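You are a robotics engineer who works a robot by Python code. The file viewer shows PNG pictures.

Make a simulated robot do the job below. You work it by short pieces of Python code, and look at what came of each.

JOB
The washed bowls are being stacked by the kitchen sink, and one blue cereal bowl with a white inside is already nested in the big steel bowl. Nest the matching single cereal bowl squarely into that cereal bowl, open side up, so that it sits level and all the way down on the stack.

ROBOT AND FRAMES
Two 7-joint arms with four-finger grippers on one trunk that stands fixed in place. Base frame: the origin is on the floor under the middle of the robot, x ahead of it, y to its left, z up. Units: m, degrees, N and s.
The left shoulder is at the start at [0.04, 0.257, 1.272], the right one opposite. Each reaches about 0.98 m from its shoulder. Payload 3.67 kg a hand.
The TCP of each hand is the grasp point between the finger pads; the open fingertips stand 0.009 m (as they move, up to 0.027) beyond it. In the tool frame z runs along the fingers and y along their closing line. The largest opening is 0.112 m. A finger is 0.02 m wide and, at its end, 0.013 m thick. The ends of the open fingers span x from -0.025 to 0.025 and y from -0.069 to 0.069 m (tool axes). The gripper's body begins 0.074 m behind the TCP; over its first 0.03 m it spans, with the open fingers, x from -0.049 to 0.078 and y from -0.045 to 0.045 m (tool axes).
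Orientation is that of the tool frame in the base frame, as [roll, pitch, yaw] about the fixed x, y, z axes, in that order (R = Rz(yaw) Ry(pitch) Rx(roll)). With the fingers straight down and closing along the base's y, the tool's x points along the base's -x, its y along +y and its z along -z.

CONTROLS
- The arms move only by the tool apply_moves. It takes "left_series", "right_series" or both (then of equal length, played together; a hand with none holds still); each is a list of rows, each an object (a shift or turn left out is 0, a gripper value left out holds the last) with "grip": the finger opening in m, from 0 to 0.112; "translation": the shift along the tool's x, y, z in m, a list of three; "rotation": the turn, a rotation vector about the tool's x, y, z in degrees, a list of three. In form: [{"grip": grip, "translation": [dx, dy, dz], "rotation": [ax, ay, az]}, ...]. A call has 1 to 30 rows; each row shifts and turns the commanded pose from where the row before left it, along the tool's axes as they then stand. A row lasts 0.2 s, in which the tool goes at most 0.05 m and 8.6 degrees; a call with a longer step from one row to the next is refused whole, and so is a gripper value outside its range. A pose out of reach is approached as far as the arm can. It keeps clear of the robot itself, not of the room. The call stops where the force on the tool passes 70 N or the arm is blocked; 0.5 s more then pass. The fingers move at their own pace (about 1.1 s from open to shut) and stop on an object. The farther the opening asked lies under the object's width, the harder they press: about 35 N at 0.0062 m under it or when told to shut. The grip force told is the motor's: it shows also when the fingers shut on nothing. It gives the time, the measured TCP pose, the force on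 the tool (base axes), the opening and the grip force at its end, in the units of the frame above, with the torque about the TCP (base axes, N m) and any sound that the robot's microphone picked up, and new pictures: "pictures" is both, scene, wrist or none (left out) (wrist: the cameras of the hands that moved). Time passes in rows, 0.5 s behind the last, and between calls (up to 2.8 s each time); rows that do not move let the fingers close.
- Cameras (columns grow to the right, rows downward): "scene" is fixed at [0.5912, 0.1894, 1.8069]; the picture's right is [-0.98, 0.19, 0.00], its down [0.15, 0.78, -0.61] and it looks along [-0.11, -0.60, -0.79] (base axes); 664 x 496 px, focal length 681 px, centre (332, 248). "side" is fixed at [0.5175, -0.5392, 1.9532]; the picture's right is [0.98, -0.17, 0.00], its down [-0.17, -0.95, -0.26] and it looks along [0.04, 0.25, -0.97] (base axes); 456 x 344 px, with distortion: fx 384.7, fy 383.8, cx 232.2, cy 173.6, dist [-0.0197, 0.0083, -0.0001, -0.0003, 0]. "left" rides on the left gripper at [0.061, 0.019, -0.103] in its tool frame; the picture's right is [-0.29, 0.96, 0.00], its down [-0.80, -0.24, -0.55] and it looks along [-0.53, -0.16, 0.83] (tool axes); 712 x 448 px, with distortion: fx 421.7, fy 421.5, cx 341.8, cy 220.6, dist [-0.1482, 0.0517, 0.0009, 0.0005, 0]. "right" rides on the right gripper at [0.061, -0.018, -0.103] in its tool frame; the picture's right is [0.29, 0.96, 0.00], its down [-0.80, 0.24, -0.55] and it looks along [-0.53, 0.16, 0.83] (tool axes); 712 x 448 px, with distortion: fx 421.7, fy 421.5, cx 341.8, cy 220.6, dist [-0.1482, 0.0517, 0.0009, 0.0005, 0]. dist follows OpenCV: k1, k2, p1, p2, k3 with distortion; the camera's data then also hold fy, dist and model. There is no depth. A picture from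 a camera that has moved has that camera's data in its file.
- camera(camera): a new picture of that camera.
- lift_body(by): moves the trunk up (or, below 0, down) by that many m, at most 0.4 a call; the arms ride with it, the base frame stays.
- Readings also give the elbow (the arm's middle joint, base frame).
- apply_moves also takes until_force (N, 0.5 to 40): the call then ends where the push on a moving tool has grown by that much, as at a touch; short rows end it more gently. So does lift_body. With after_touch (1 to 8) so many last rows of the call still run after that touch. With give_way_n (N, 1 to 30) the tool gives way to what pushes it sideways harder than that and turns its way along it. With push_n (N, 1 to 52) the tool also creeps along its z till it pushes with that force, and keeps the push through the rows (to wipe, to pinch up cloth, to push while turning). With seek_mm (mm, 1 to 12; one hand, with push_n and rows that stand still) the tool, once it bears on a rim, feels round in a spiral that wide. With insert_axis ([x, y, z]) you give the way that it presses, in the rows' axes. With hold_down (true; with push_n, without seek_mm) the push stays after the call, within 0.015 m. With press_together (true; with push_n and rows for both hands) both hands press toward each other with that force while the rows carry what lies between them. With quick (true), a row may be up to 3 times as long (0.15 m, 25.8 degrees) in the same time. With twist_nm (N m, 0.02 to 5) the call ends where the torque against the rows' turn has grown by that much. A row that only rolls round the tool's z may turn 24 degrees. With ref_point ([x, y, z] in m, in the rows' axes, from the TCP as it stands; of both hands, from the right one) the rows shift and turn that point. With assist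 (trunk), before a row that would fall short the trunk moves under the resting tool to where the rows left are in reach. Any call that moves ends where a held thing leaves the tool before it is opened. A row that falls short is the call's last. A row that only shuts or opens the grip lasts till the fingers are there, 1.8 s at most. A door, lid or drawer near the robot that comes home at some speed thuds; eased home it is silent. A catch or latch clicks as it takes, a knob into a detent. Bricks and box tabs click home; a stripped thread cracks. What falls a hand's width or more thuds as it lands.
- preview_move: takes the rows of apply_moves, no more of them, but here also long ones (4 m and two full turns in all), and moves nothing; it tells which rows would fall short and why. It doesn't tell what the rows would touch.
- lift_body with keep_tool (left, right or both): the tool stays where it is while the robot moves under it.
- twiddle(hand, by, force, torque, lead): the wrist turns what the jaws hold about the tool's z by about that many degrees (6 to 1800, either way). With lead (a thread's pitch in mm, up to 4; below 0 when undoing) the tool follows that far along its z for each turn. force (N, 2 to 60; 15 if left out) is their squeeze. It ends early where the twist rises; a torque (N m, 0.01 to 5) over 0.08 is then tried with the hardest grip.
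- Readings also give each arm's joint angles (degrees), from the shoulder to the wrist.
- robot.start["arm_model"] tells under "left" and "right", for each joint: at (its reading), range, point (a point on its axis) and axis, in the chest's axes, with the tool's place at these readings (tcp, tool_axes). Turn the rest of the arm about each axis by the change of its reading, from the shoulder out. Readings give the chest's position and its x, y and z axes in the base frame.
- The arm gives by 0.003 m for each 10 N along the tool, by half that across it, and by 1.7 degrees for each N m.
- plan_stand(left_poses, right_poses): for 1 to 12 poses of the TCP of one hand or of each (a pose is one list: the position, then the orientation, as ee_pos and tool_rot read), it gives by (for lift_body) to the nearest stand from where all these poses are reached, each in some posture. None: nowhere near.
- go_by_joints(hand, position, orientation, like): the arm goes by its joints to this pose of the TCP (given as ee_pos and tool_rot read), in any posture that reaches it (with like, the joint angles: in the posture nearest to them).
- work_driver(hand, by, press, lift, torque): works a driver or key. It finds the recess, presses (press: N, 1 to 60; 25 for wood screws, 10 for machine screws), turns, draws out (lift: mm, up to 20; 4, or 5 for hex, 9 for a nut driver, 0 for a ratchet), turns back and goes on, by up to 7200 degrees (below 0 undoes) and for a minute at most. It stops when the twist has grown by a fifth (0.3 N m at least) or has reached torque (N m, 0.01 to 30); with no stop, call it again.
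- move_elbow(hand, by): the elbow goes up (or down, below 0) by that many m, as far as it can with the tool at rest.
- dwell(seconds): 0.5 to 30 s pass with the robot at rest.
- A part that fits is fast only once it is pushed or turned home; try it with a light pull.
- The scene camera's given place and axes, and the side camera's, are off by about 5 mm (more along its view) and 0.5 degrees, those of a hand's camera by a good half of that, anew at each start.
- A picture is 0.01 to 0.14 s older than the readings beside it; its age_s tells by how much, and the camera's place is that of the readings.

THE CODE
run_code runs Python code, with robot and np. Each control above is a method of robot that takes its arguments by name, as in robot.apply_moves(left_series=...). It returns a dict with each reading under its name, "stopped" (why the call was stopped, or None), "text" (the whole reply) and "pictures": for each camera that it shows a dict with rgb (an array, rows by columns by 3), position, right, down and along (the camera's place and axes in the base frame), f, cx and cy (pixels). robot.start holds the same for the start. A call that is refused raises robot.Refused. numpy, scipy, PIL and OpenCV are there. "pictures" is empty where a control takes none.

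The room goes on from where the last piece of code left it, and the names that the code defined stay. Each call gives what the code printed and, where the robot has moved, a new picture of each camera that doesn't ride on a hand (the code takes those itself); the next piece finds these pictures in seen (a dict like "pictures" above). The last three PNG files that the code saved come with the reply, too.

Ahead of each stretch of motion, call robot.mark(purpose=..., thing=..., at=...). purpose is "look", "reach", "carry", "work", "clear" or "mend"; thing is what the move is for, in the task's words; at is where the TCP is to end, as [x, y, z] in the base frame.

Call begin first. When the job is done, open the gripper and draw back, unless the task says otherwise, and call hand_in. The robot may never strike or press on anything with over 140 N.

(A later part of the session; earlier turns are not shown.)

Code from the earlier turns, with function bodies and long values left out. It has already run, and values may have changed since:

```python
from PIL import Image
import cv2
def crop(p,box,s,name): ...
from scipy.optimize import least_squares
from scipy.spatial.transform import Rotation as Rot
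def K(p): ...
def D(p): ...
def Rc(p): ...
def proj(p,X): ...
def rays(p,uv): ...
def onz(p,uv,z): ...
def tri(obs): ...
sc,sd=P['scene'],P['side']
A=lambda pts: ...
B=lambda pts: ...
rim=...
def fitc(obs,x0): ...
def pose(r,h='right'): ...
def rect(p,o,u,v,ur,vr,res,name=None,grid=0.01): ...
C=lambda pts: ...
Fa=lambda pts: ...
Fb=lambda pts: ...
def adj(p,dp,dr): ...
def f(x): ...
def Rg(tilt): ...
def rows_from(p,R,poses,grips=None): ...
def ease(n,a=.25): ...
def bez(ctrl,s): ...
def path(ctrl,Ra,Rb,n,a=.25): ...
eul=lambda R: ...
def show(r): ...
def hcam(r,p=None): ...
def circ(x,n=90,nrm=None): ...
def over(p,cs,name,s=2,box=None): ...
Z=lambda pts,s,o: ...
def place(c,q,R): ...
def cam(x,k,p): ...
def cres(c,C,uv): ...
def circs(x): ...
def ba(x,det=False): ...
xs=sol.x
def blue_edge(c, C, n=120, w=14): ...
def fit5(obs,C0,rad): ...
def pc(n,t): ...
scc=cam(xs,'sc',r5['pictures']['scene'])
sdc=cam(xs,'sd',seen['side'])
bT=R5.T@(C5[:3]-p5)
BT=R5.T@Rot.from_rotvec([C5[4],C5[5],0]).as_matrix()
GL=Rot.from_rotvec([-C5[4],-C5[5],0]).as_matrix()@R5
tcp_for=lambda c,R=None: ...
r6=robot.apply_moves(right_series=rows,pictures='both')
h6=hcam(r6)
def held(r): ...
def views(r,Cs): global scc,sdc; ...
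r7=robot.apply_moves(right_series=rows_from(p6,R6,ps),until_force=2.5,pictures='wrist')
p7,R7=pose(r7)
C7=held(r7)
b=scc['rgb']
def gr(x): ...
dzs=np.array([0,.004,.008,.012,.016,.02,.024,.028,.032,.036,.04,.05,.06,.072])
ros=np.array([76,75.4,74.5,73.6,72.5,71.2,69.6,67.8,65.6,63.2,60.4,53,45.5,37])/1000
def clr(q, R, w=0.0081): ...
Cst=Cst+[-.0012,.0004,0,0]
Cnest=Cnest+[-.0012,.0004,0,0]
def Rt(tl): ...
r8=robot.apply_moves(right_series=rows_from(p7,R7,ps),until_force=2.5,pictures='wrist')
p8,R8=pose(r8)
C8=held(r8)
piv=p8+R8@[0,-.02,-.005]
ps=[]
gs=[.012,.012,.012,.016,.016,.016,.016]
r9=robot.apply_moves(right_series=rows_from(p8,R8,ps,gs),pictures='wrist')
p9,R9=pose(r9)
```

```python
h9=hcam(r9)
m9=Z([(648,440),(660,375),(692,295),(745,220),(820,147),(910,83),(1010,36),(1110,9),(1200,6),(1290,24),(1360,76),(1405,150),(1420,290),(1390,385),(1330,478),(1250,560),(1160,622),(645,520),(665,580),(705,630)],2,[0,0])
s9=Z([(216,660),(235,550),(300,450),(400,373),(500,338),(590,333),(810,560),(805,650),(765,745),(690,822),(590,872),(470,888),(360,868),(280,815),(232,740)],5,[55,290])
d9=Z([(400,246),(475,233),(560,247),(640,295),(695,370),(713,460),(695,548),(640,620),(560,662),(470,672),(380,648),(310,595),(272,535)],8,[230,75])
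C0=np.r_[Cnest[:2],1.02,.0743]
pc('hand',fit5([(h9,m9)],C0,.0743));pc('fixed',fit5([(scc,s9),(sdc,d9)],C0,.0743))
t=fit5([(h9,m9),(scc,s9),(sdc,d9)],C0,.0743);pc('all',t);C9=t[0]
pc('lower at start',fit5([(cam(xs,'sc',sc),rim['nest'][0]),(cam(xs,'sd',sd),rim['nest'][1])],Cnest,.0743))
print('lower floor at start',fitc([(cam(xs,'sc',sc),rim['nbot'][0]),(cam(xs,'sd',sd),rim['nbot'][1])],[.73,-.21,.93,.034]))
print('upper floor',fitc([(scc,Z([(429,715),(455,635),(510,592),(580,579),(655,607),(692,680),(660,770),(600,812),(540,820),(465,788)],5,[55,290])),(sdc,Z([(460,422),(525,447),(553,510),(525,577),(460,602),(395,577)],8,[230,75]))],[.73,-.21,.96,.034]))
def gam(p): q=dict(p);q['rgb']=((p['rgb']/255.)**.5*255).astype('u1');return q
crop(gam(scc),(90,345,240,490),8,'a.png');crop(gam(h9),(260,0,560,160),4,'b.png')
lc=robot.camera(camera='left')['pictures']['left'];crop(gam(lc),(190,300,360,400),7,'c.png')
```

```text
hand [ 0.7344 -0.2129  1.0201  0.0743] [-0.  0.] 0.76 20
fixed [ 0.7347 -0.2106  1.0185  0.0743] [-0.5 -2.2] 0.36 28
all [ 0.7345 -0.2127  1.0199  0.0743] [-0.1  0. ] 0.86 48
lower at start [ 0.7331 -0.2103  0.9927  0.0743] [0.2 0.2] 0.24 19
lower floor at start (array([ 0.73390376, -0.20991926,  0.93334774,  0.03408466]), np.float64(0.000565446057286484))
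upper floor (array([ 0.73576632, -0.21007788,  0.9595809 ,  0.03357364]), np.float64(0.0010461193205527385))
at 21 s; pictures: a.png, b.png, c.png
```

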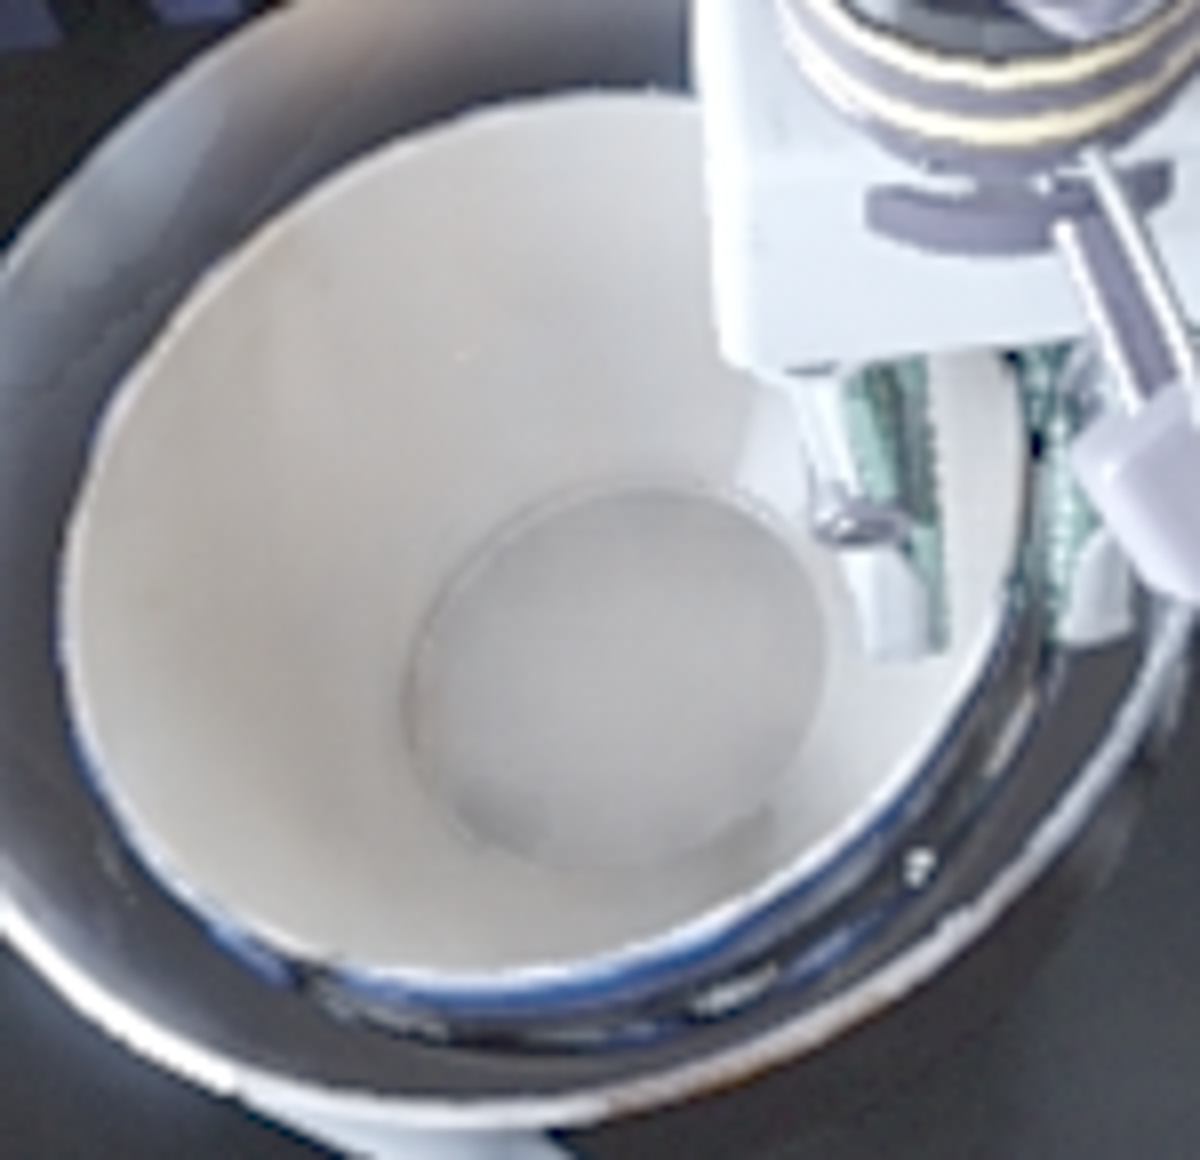

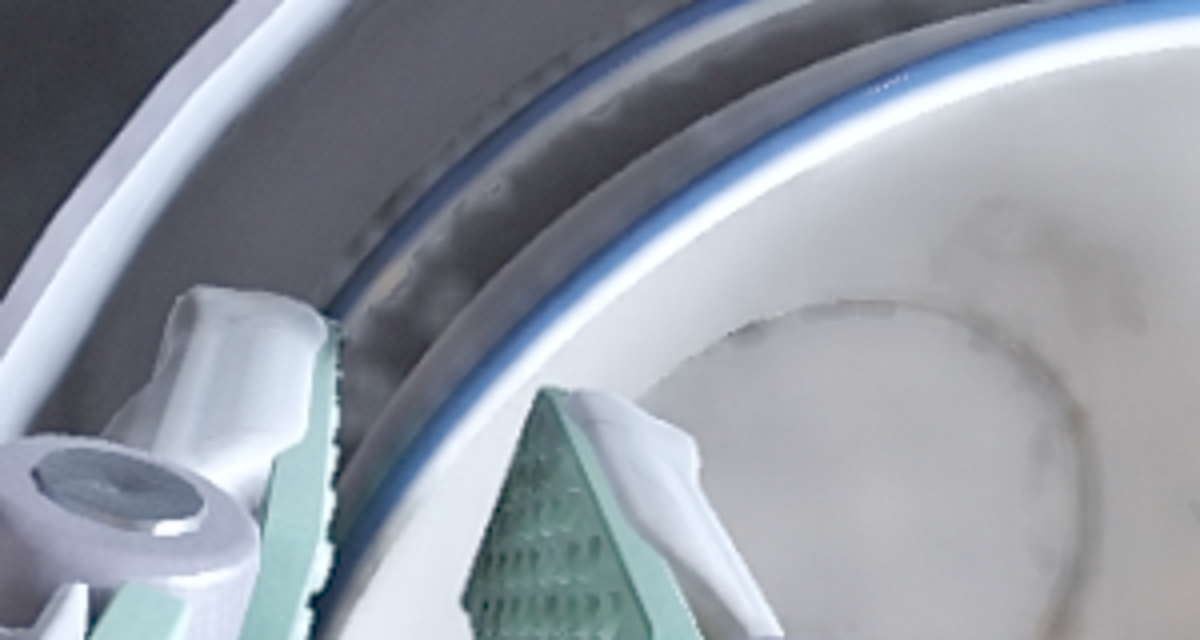

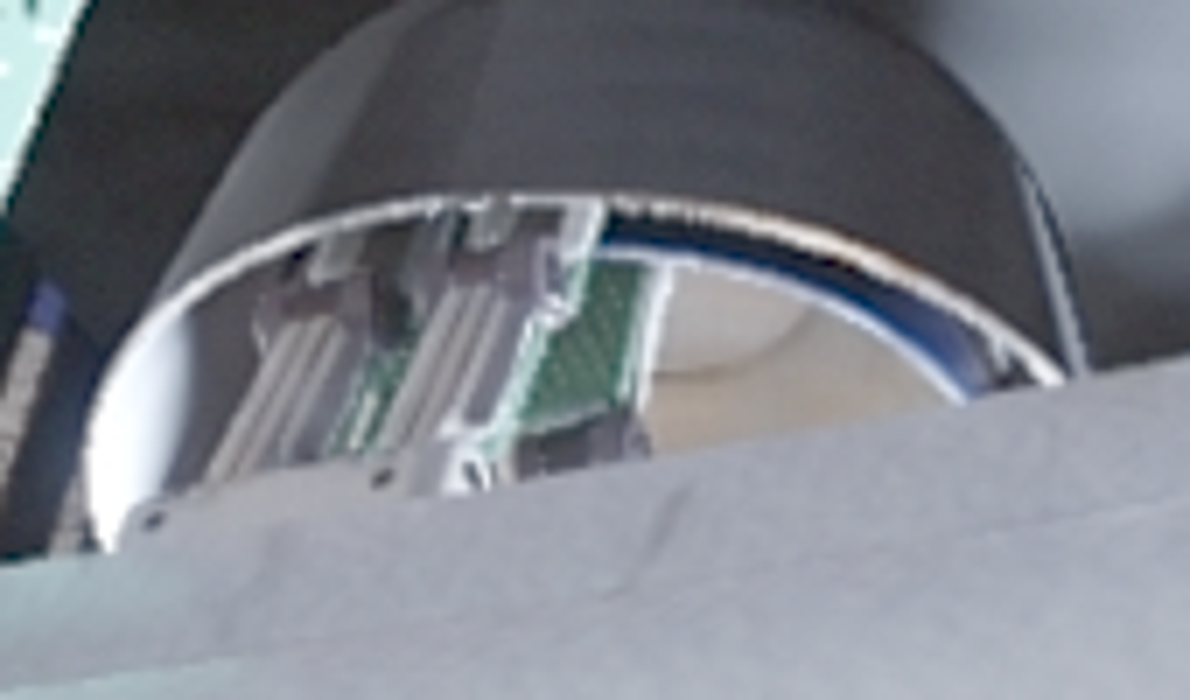

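```python
ps=[];gs=[]
for d in(.003,.008,.015,.023):
    ps.append((p9-R9[:,2]*d,R9));gs.append(.016)
for d,a in((.033,.25),(.043,.55),(.051,.85),(.055,1)):
    ps.append((p9-R9[:,2]*d+[-.008*a,0,0],Rot.from_rotvec([0,np.radians(-10*a),0]).as_matrix()@R9));gs.append(.016)
robot.mark(purpose='clear',thing='single cereal bowl',at=ps[-1][0].tolist())
r10=robot.apply_moves(right_series=rows_from(p9,R9,ps),pictures='wrist');show(r10)
p10,R10=pose(r10)
views(r10,[C9,Cnest,Cst])
over(gam(hcam(r10)),[],'a.png');crop(gam(scc),(70,325,250,496),7,'b.png');crop(gam(sdc),(245,88,335,175),12,'c.png')
```

```text
stopped None t 23.5
  ee_pos [0.6466, -0.2082, 1.0845]
  tool_rot [161.3, 1.1, 90.1]
  ft_force [-0.2, -0.9, -0.5]
  moment [0.01, 0.01, -0.03]
  gripper_width 0.0153
  grip_force 0.0
  joint angles [60.3, 39.6, -49.5, 100.3, 54.8, -100.5, 133.9]
  elbow [0.3009, -0.4614, 1.1487]
t: 23.5 | chest axes: [[1.0, 0.0, -0.0046], [0.0, 1.0, 0.0009], [0.0046, -0.0009, 1.0]]
at 23 s; pictures: scene, side, a.png, b.png, c.png
```

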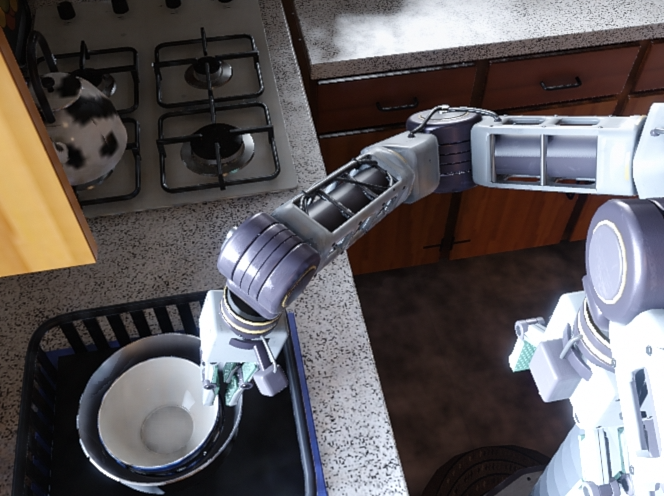

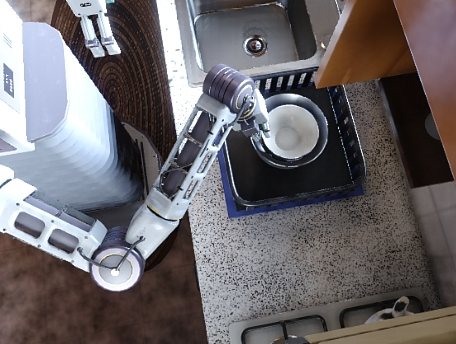

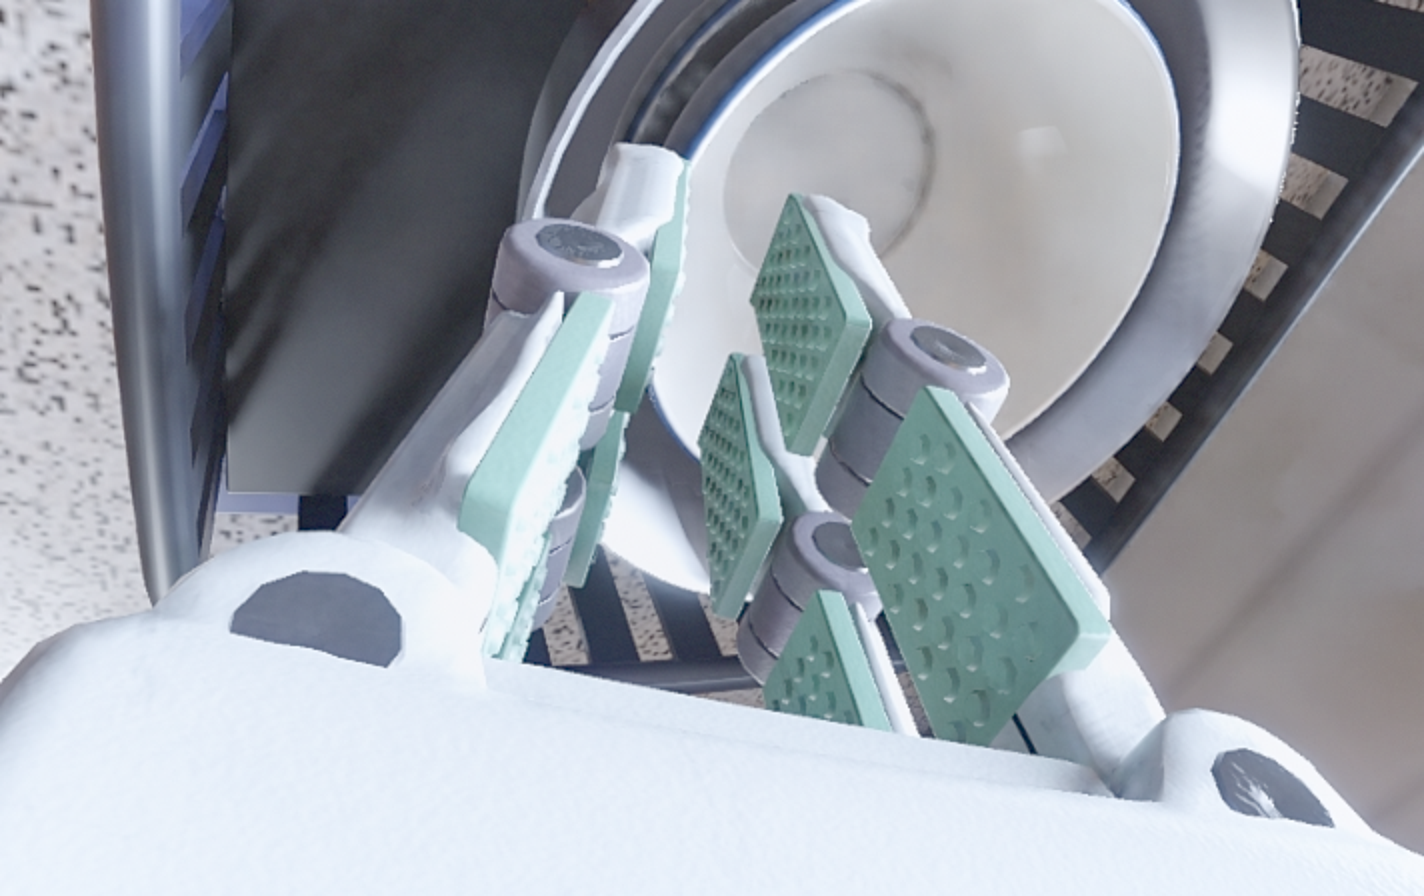

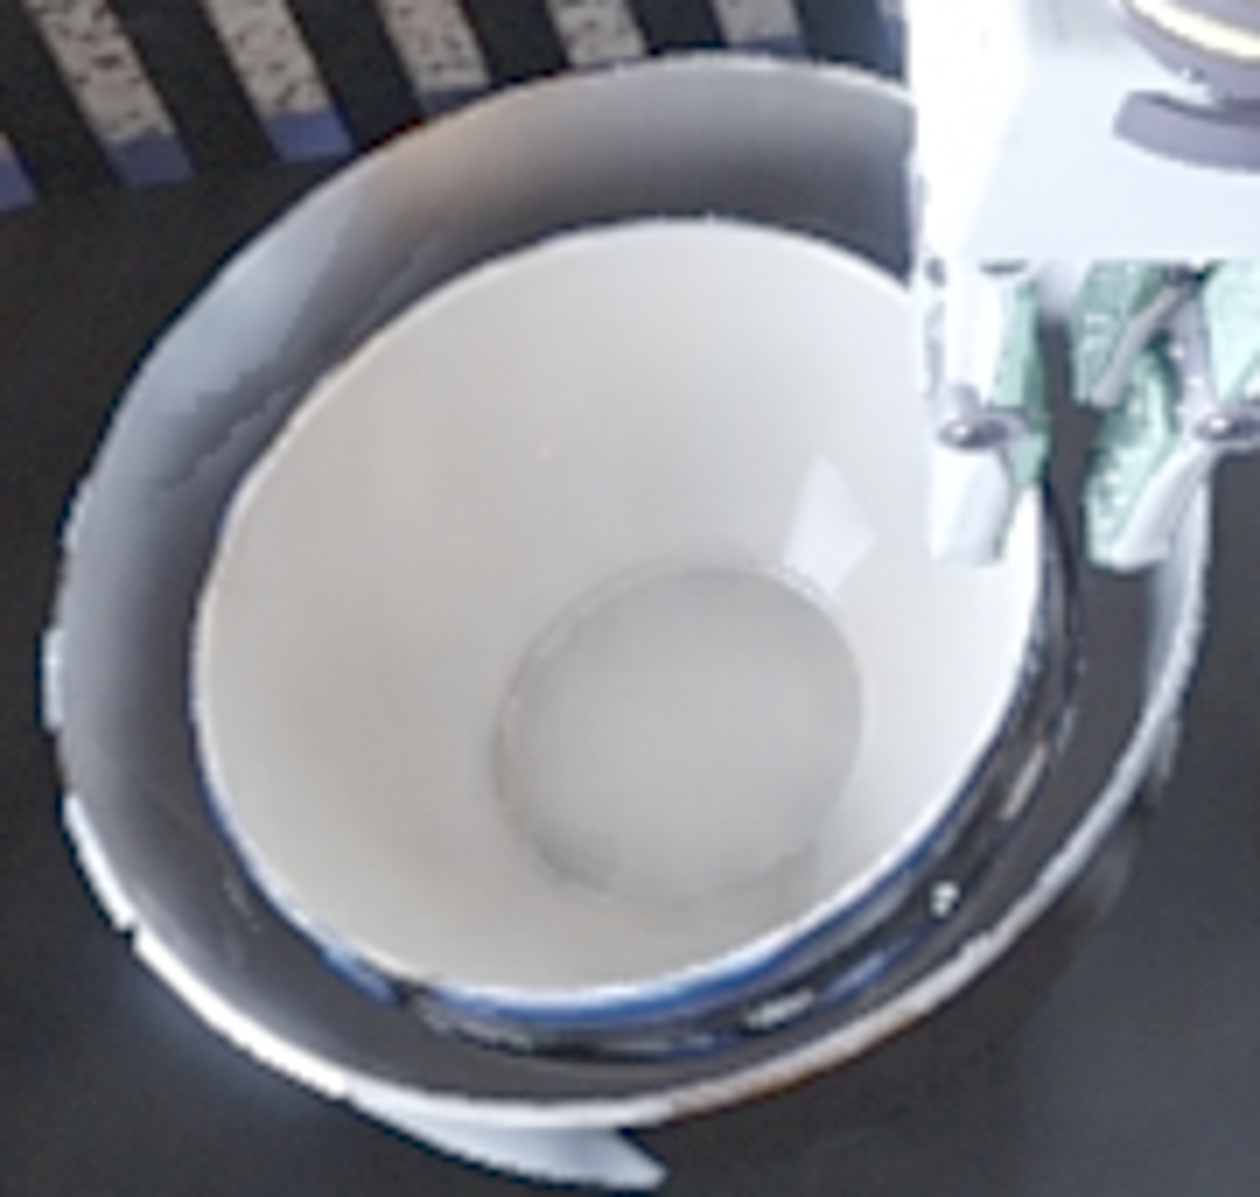

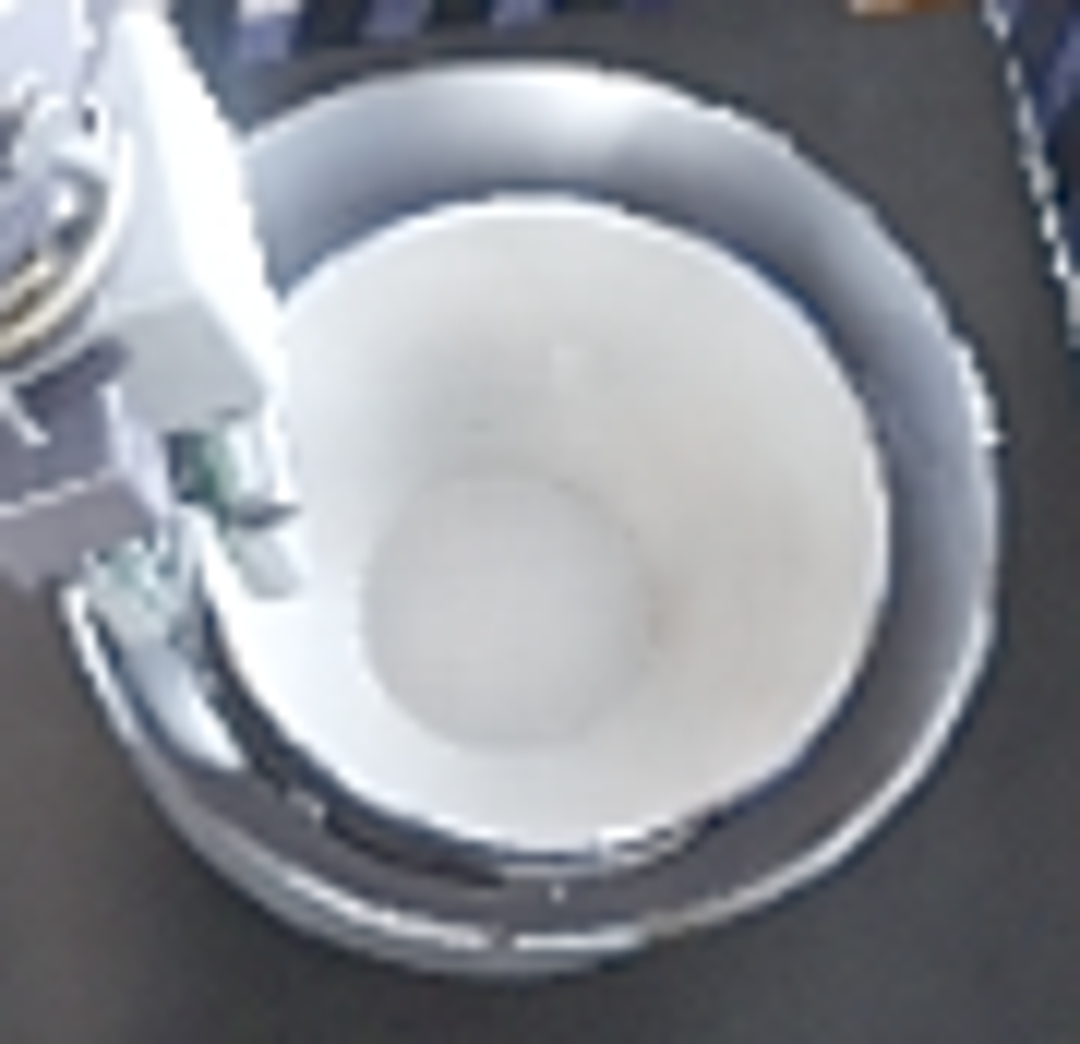

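```python
h10=hcam(r10)
u_h=Z([(700,145),(745,85),(800,32),(845,3),(1125,4),(1163,60),(1179,140),(1168,230),(1135,315),(1080,385),(1020,430),(655,395),(675,432)],2,[0,0])
u_s=Z([(193,680),(225,520),(320,378),(450,278),(580,228),(700,218),(820,238),(900,280),(1042,530),(1020,670),(940,820),(820,920),(680,980),(540,995),(400,968),(280,895),(215,790)],7,[70,325])
u_d=Z([(290,295),(400,220),(530,195),(670,222),(790,295),(865,410),(890,530),(860,670),(780,775),(660,835),(530,850),(400,820),(290,740),(225,630)],12,[245,88])
l_h=Z([(636,135),(660,88),(695,42),(735,4)],2,[0,0])
l_h9=Z([(350,300),(440,205),(540,120),(640,55),(730,5)],4,[260,0])
l_s=Z([(1078,600),(1066,730),(1010,840),(900,950),(790,1015),(680,1045),(560,1055),(450,1030),(350,975)],7,[70,325])
l_d=Z([(245,745),(320,820),(410,868),(500,882),(620,870)],12,[245,88])
pc('upper hand',fit5([(h10,u_h),(h9,m9)],C9,.0743));pc('upper fixed',fit5([(scc,u_s),(sdc,u_d)],C9,.0743))
pc('upper all',fit5([(h10,u_h),(h9,m9),(scc,u_s),(sdc,u_d)],C9,.0743))
pc('lower all',fit5([(h10,l_h),(h9,l_h9),(scc,l_s),(sdc,l_d)],Cnest,.0743))
for n,obs in(('upper',[(scc,u_s),(sdc,u_d)]),('lower',[(scc,l_s),(sdc,l_d)])):
    r=least_squares(lambda y:np.concatenate([cres(c,np.r_[y,.0743],u) for c,u in obs]),C9[:3],x_scale=.001);print(n,'as level',r.x.round(4),r.fun.std().round(2))
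```

```text
upper hand [ 0.7344 -0.2126  1.0204  0.0743] [0.3 0.2] 1.09 33
upper fixed [ 0.7347 -0.2109  1.02    0.0743] [-0.2 -1.2] 0.23 31
upper all [ 0.7347 -0.2124  1.0201  0.0743] [0.3 0. ] 0.7 64
lower all [ 0.7304 -0.2075  0.9911  0.0743] [6.7 5.9] 0.43 23
upper as level [ 0.7348 -0.2108  1.0202] 0.3
lower as level [ 0.7318 -0.2096  0.9926] 0.56
at 23 s; pictures: none, as the robot has not moved
```

```python
def polar(c,C,z,a0,a1):
    a=np.radians(np.arange(a0,a1,.2));rr=np.arange(.060,.090,.00015);Aa,Rr=np.meshgrid(a,rr)
    X=np.stack([C[0]+Rr*np.cos(Aa),C[1]+Rr*np.sin(Aa),np.full_like(Aa,z)],-1)
    U=proj(c,X.reshape(-1,3)).reshape(*Aa.shape,2).astype('f4');im=cv2.remap(gam(c)['rgb'],U[...,0],U[...,1],cv2.INTER_CUBIC)
    im[int((.0743-.06)/.00015),::8]=(255,0,0);im[-2:]=255;return im
L0=circs(xs)['nest']
sc6=cam(xs,'sc',r6['pictures']['scene']);sd0=cam(xs,'sd',sd);sc0=cam(xs,'sc',sc)
Image.fromarray(np.vstack([polar(c,L0,L0[2],10,230) for c in(sc0,sc6,scc)]+[polar(c,L0,L0[2],130,350) for c in(sd0,sdc)])).save('a.png')
Image.fromarray(np.vstack([polar(c,L0,L0[2],60,220) for c in(h6,hcam(r7),hcam(r8),h9,h10)])).save('b.png')
```

```text
at 23 s; pictures: a.png, b.png
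```

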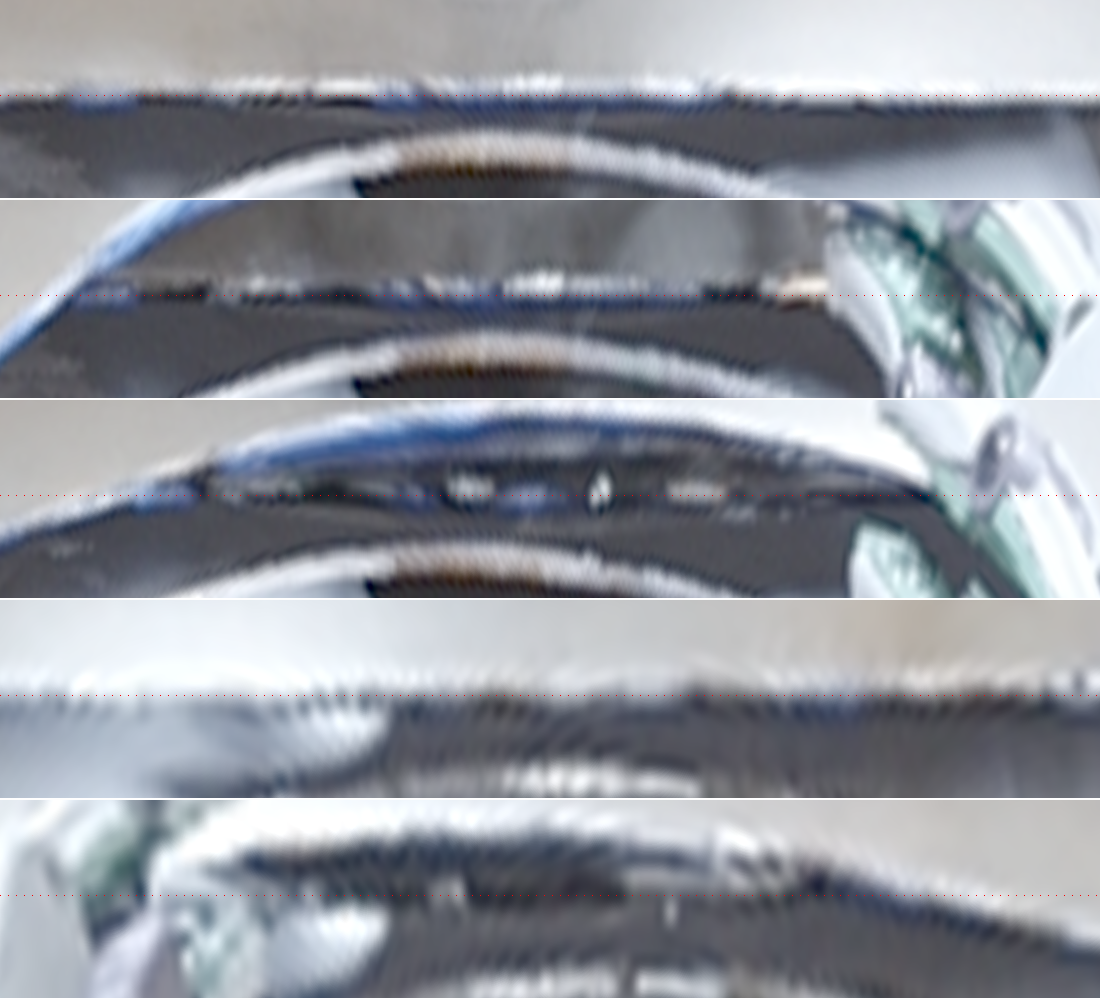

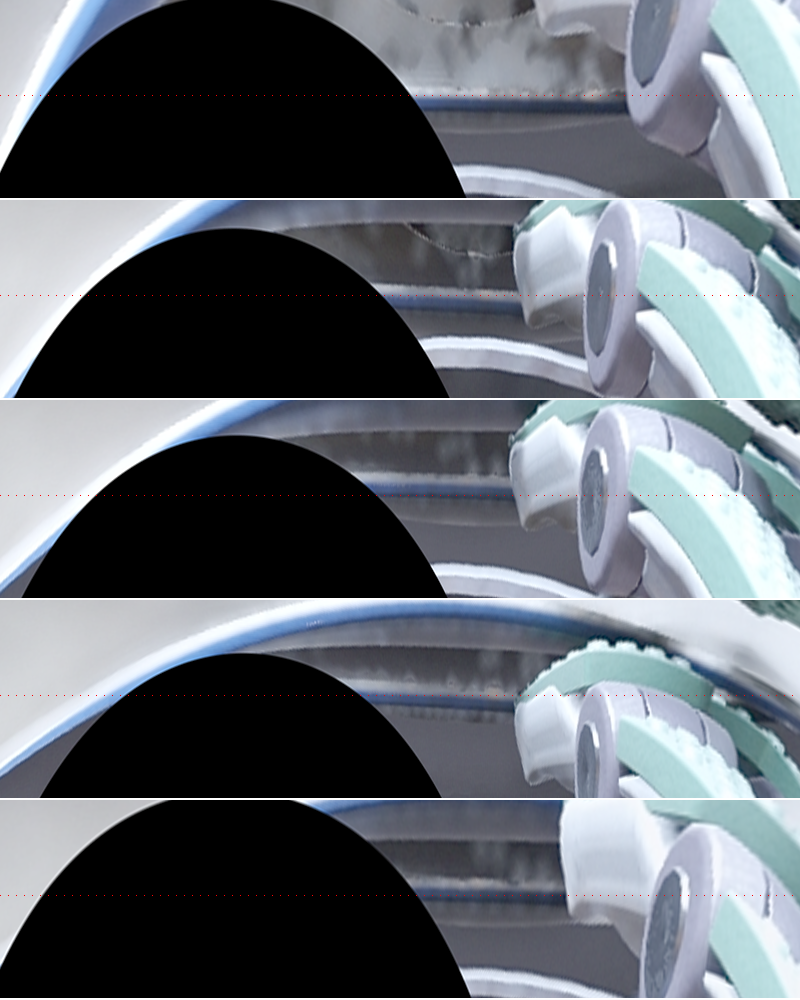

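```python
end=np.array([.50,-.29,1.16])
ps=path([p10,p10+[-.03,-.005,.06],end],R10,R10,9,.3)
robot.mark(purpose='clear',thing='single cereal bowl',at=end.tolist())
r11=robot.apply_moves(right_series=rows_from(p10,R10,ps,[.016,.02,.035,.05,.07,.09,.105,.112,.112]),pictures='wrist');show(r11)
views(r11,[np.r_[.7348,-.2108,1.0202,.0743],L0])
```

```text
stopped None t 25.6
  ee_pos [0.4998, -0.2897, 1.1582]
  tool_rot [161.5, 1.0, 90.1]
  ft_force [-0.2, 1.2, -0.5]
  moment [0.02, -0.05, -0.02]
  gripper_width 0.1121
  grip_force 0.1
  joint angles [57.1, 65.2, -39.2, 126.8, 74.9, -103.6, 140.2]
  elbow [0.195, -0.5666, 1.205]
t: 25.6 | chest axes: [[1.0, 0.0001, -0.0041], [-0.0001, 1.0, 0.0013], [0.0041, -0.0013, 1.0]]
at 26 s; pictures: scene, side, a.png, b.png, c.png
```

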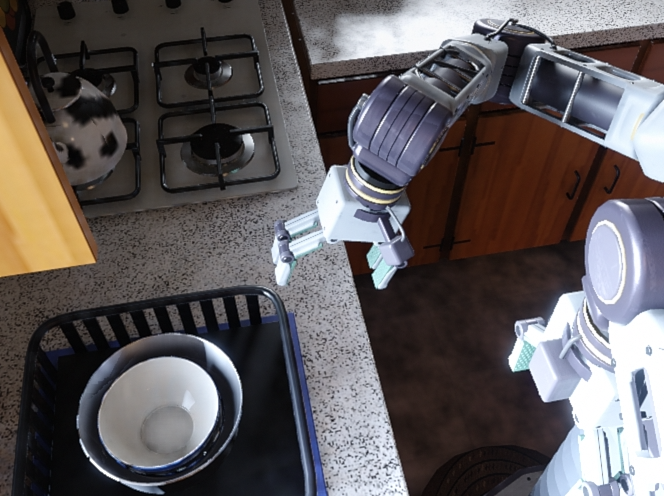

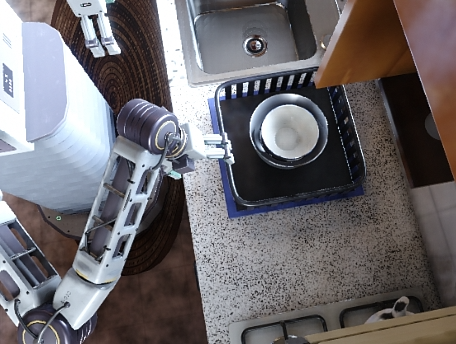

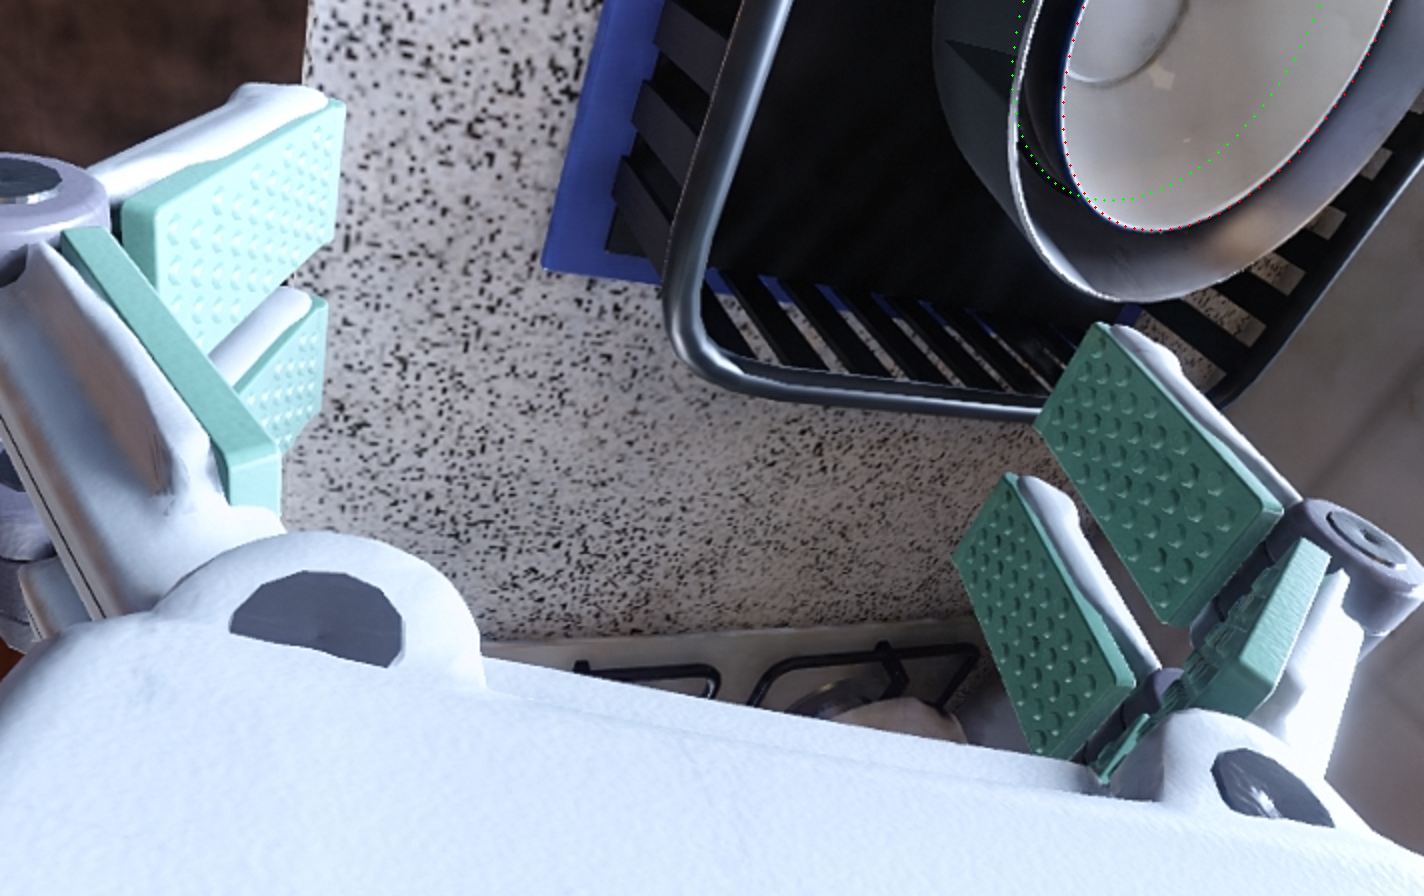

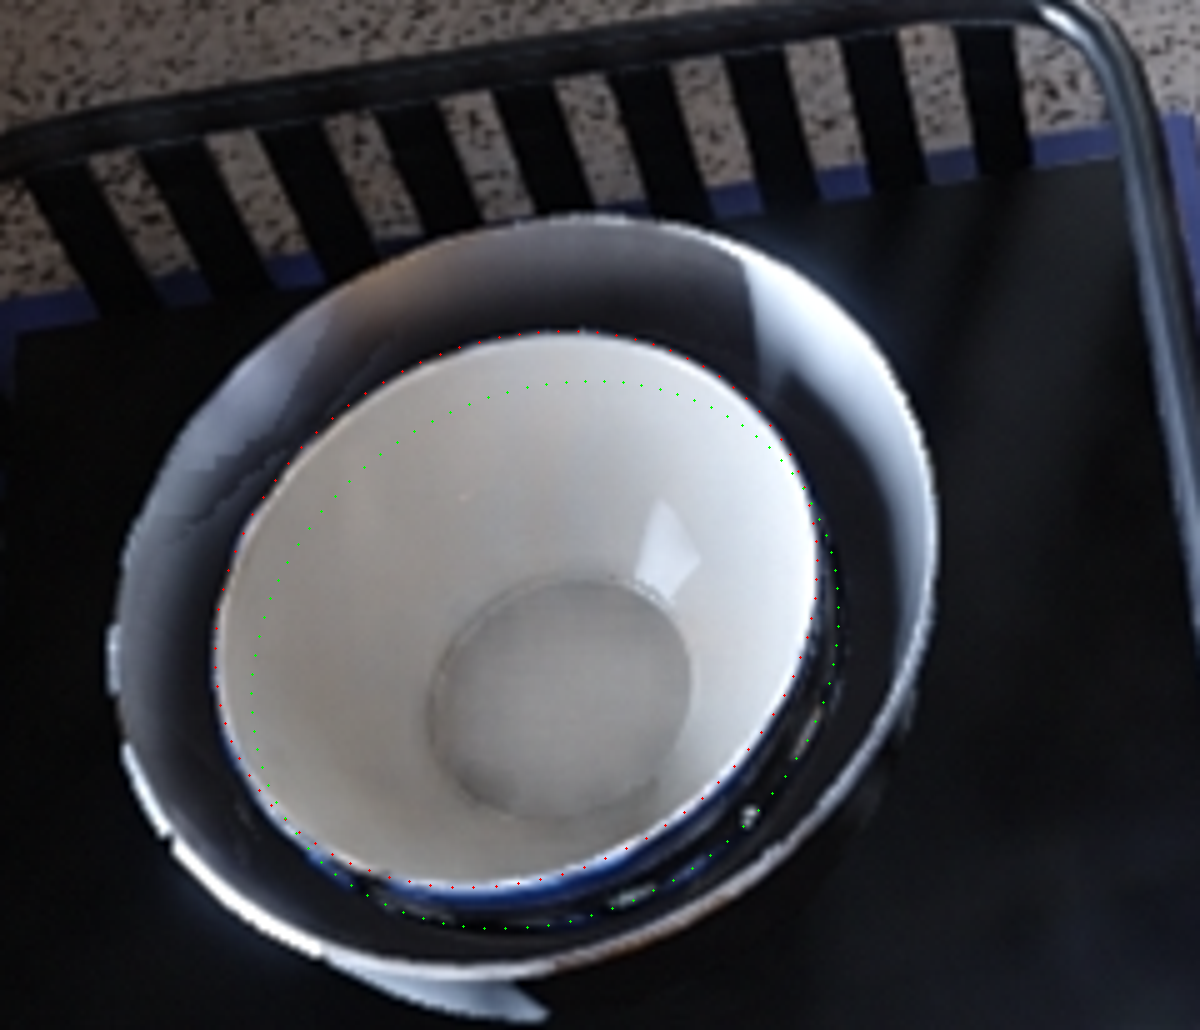

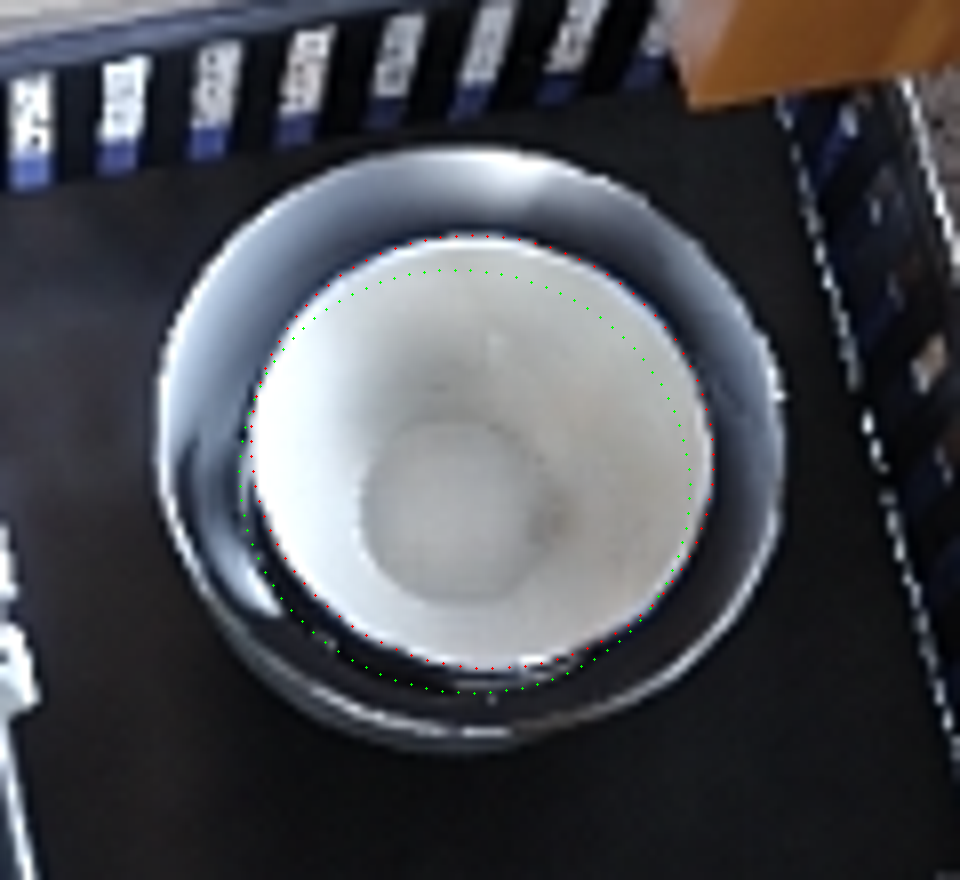

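Request:
hand_in()

```text
Handed in.
```

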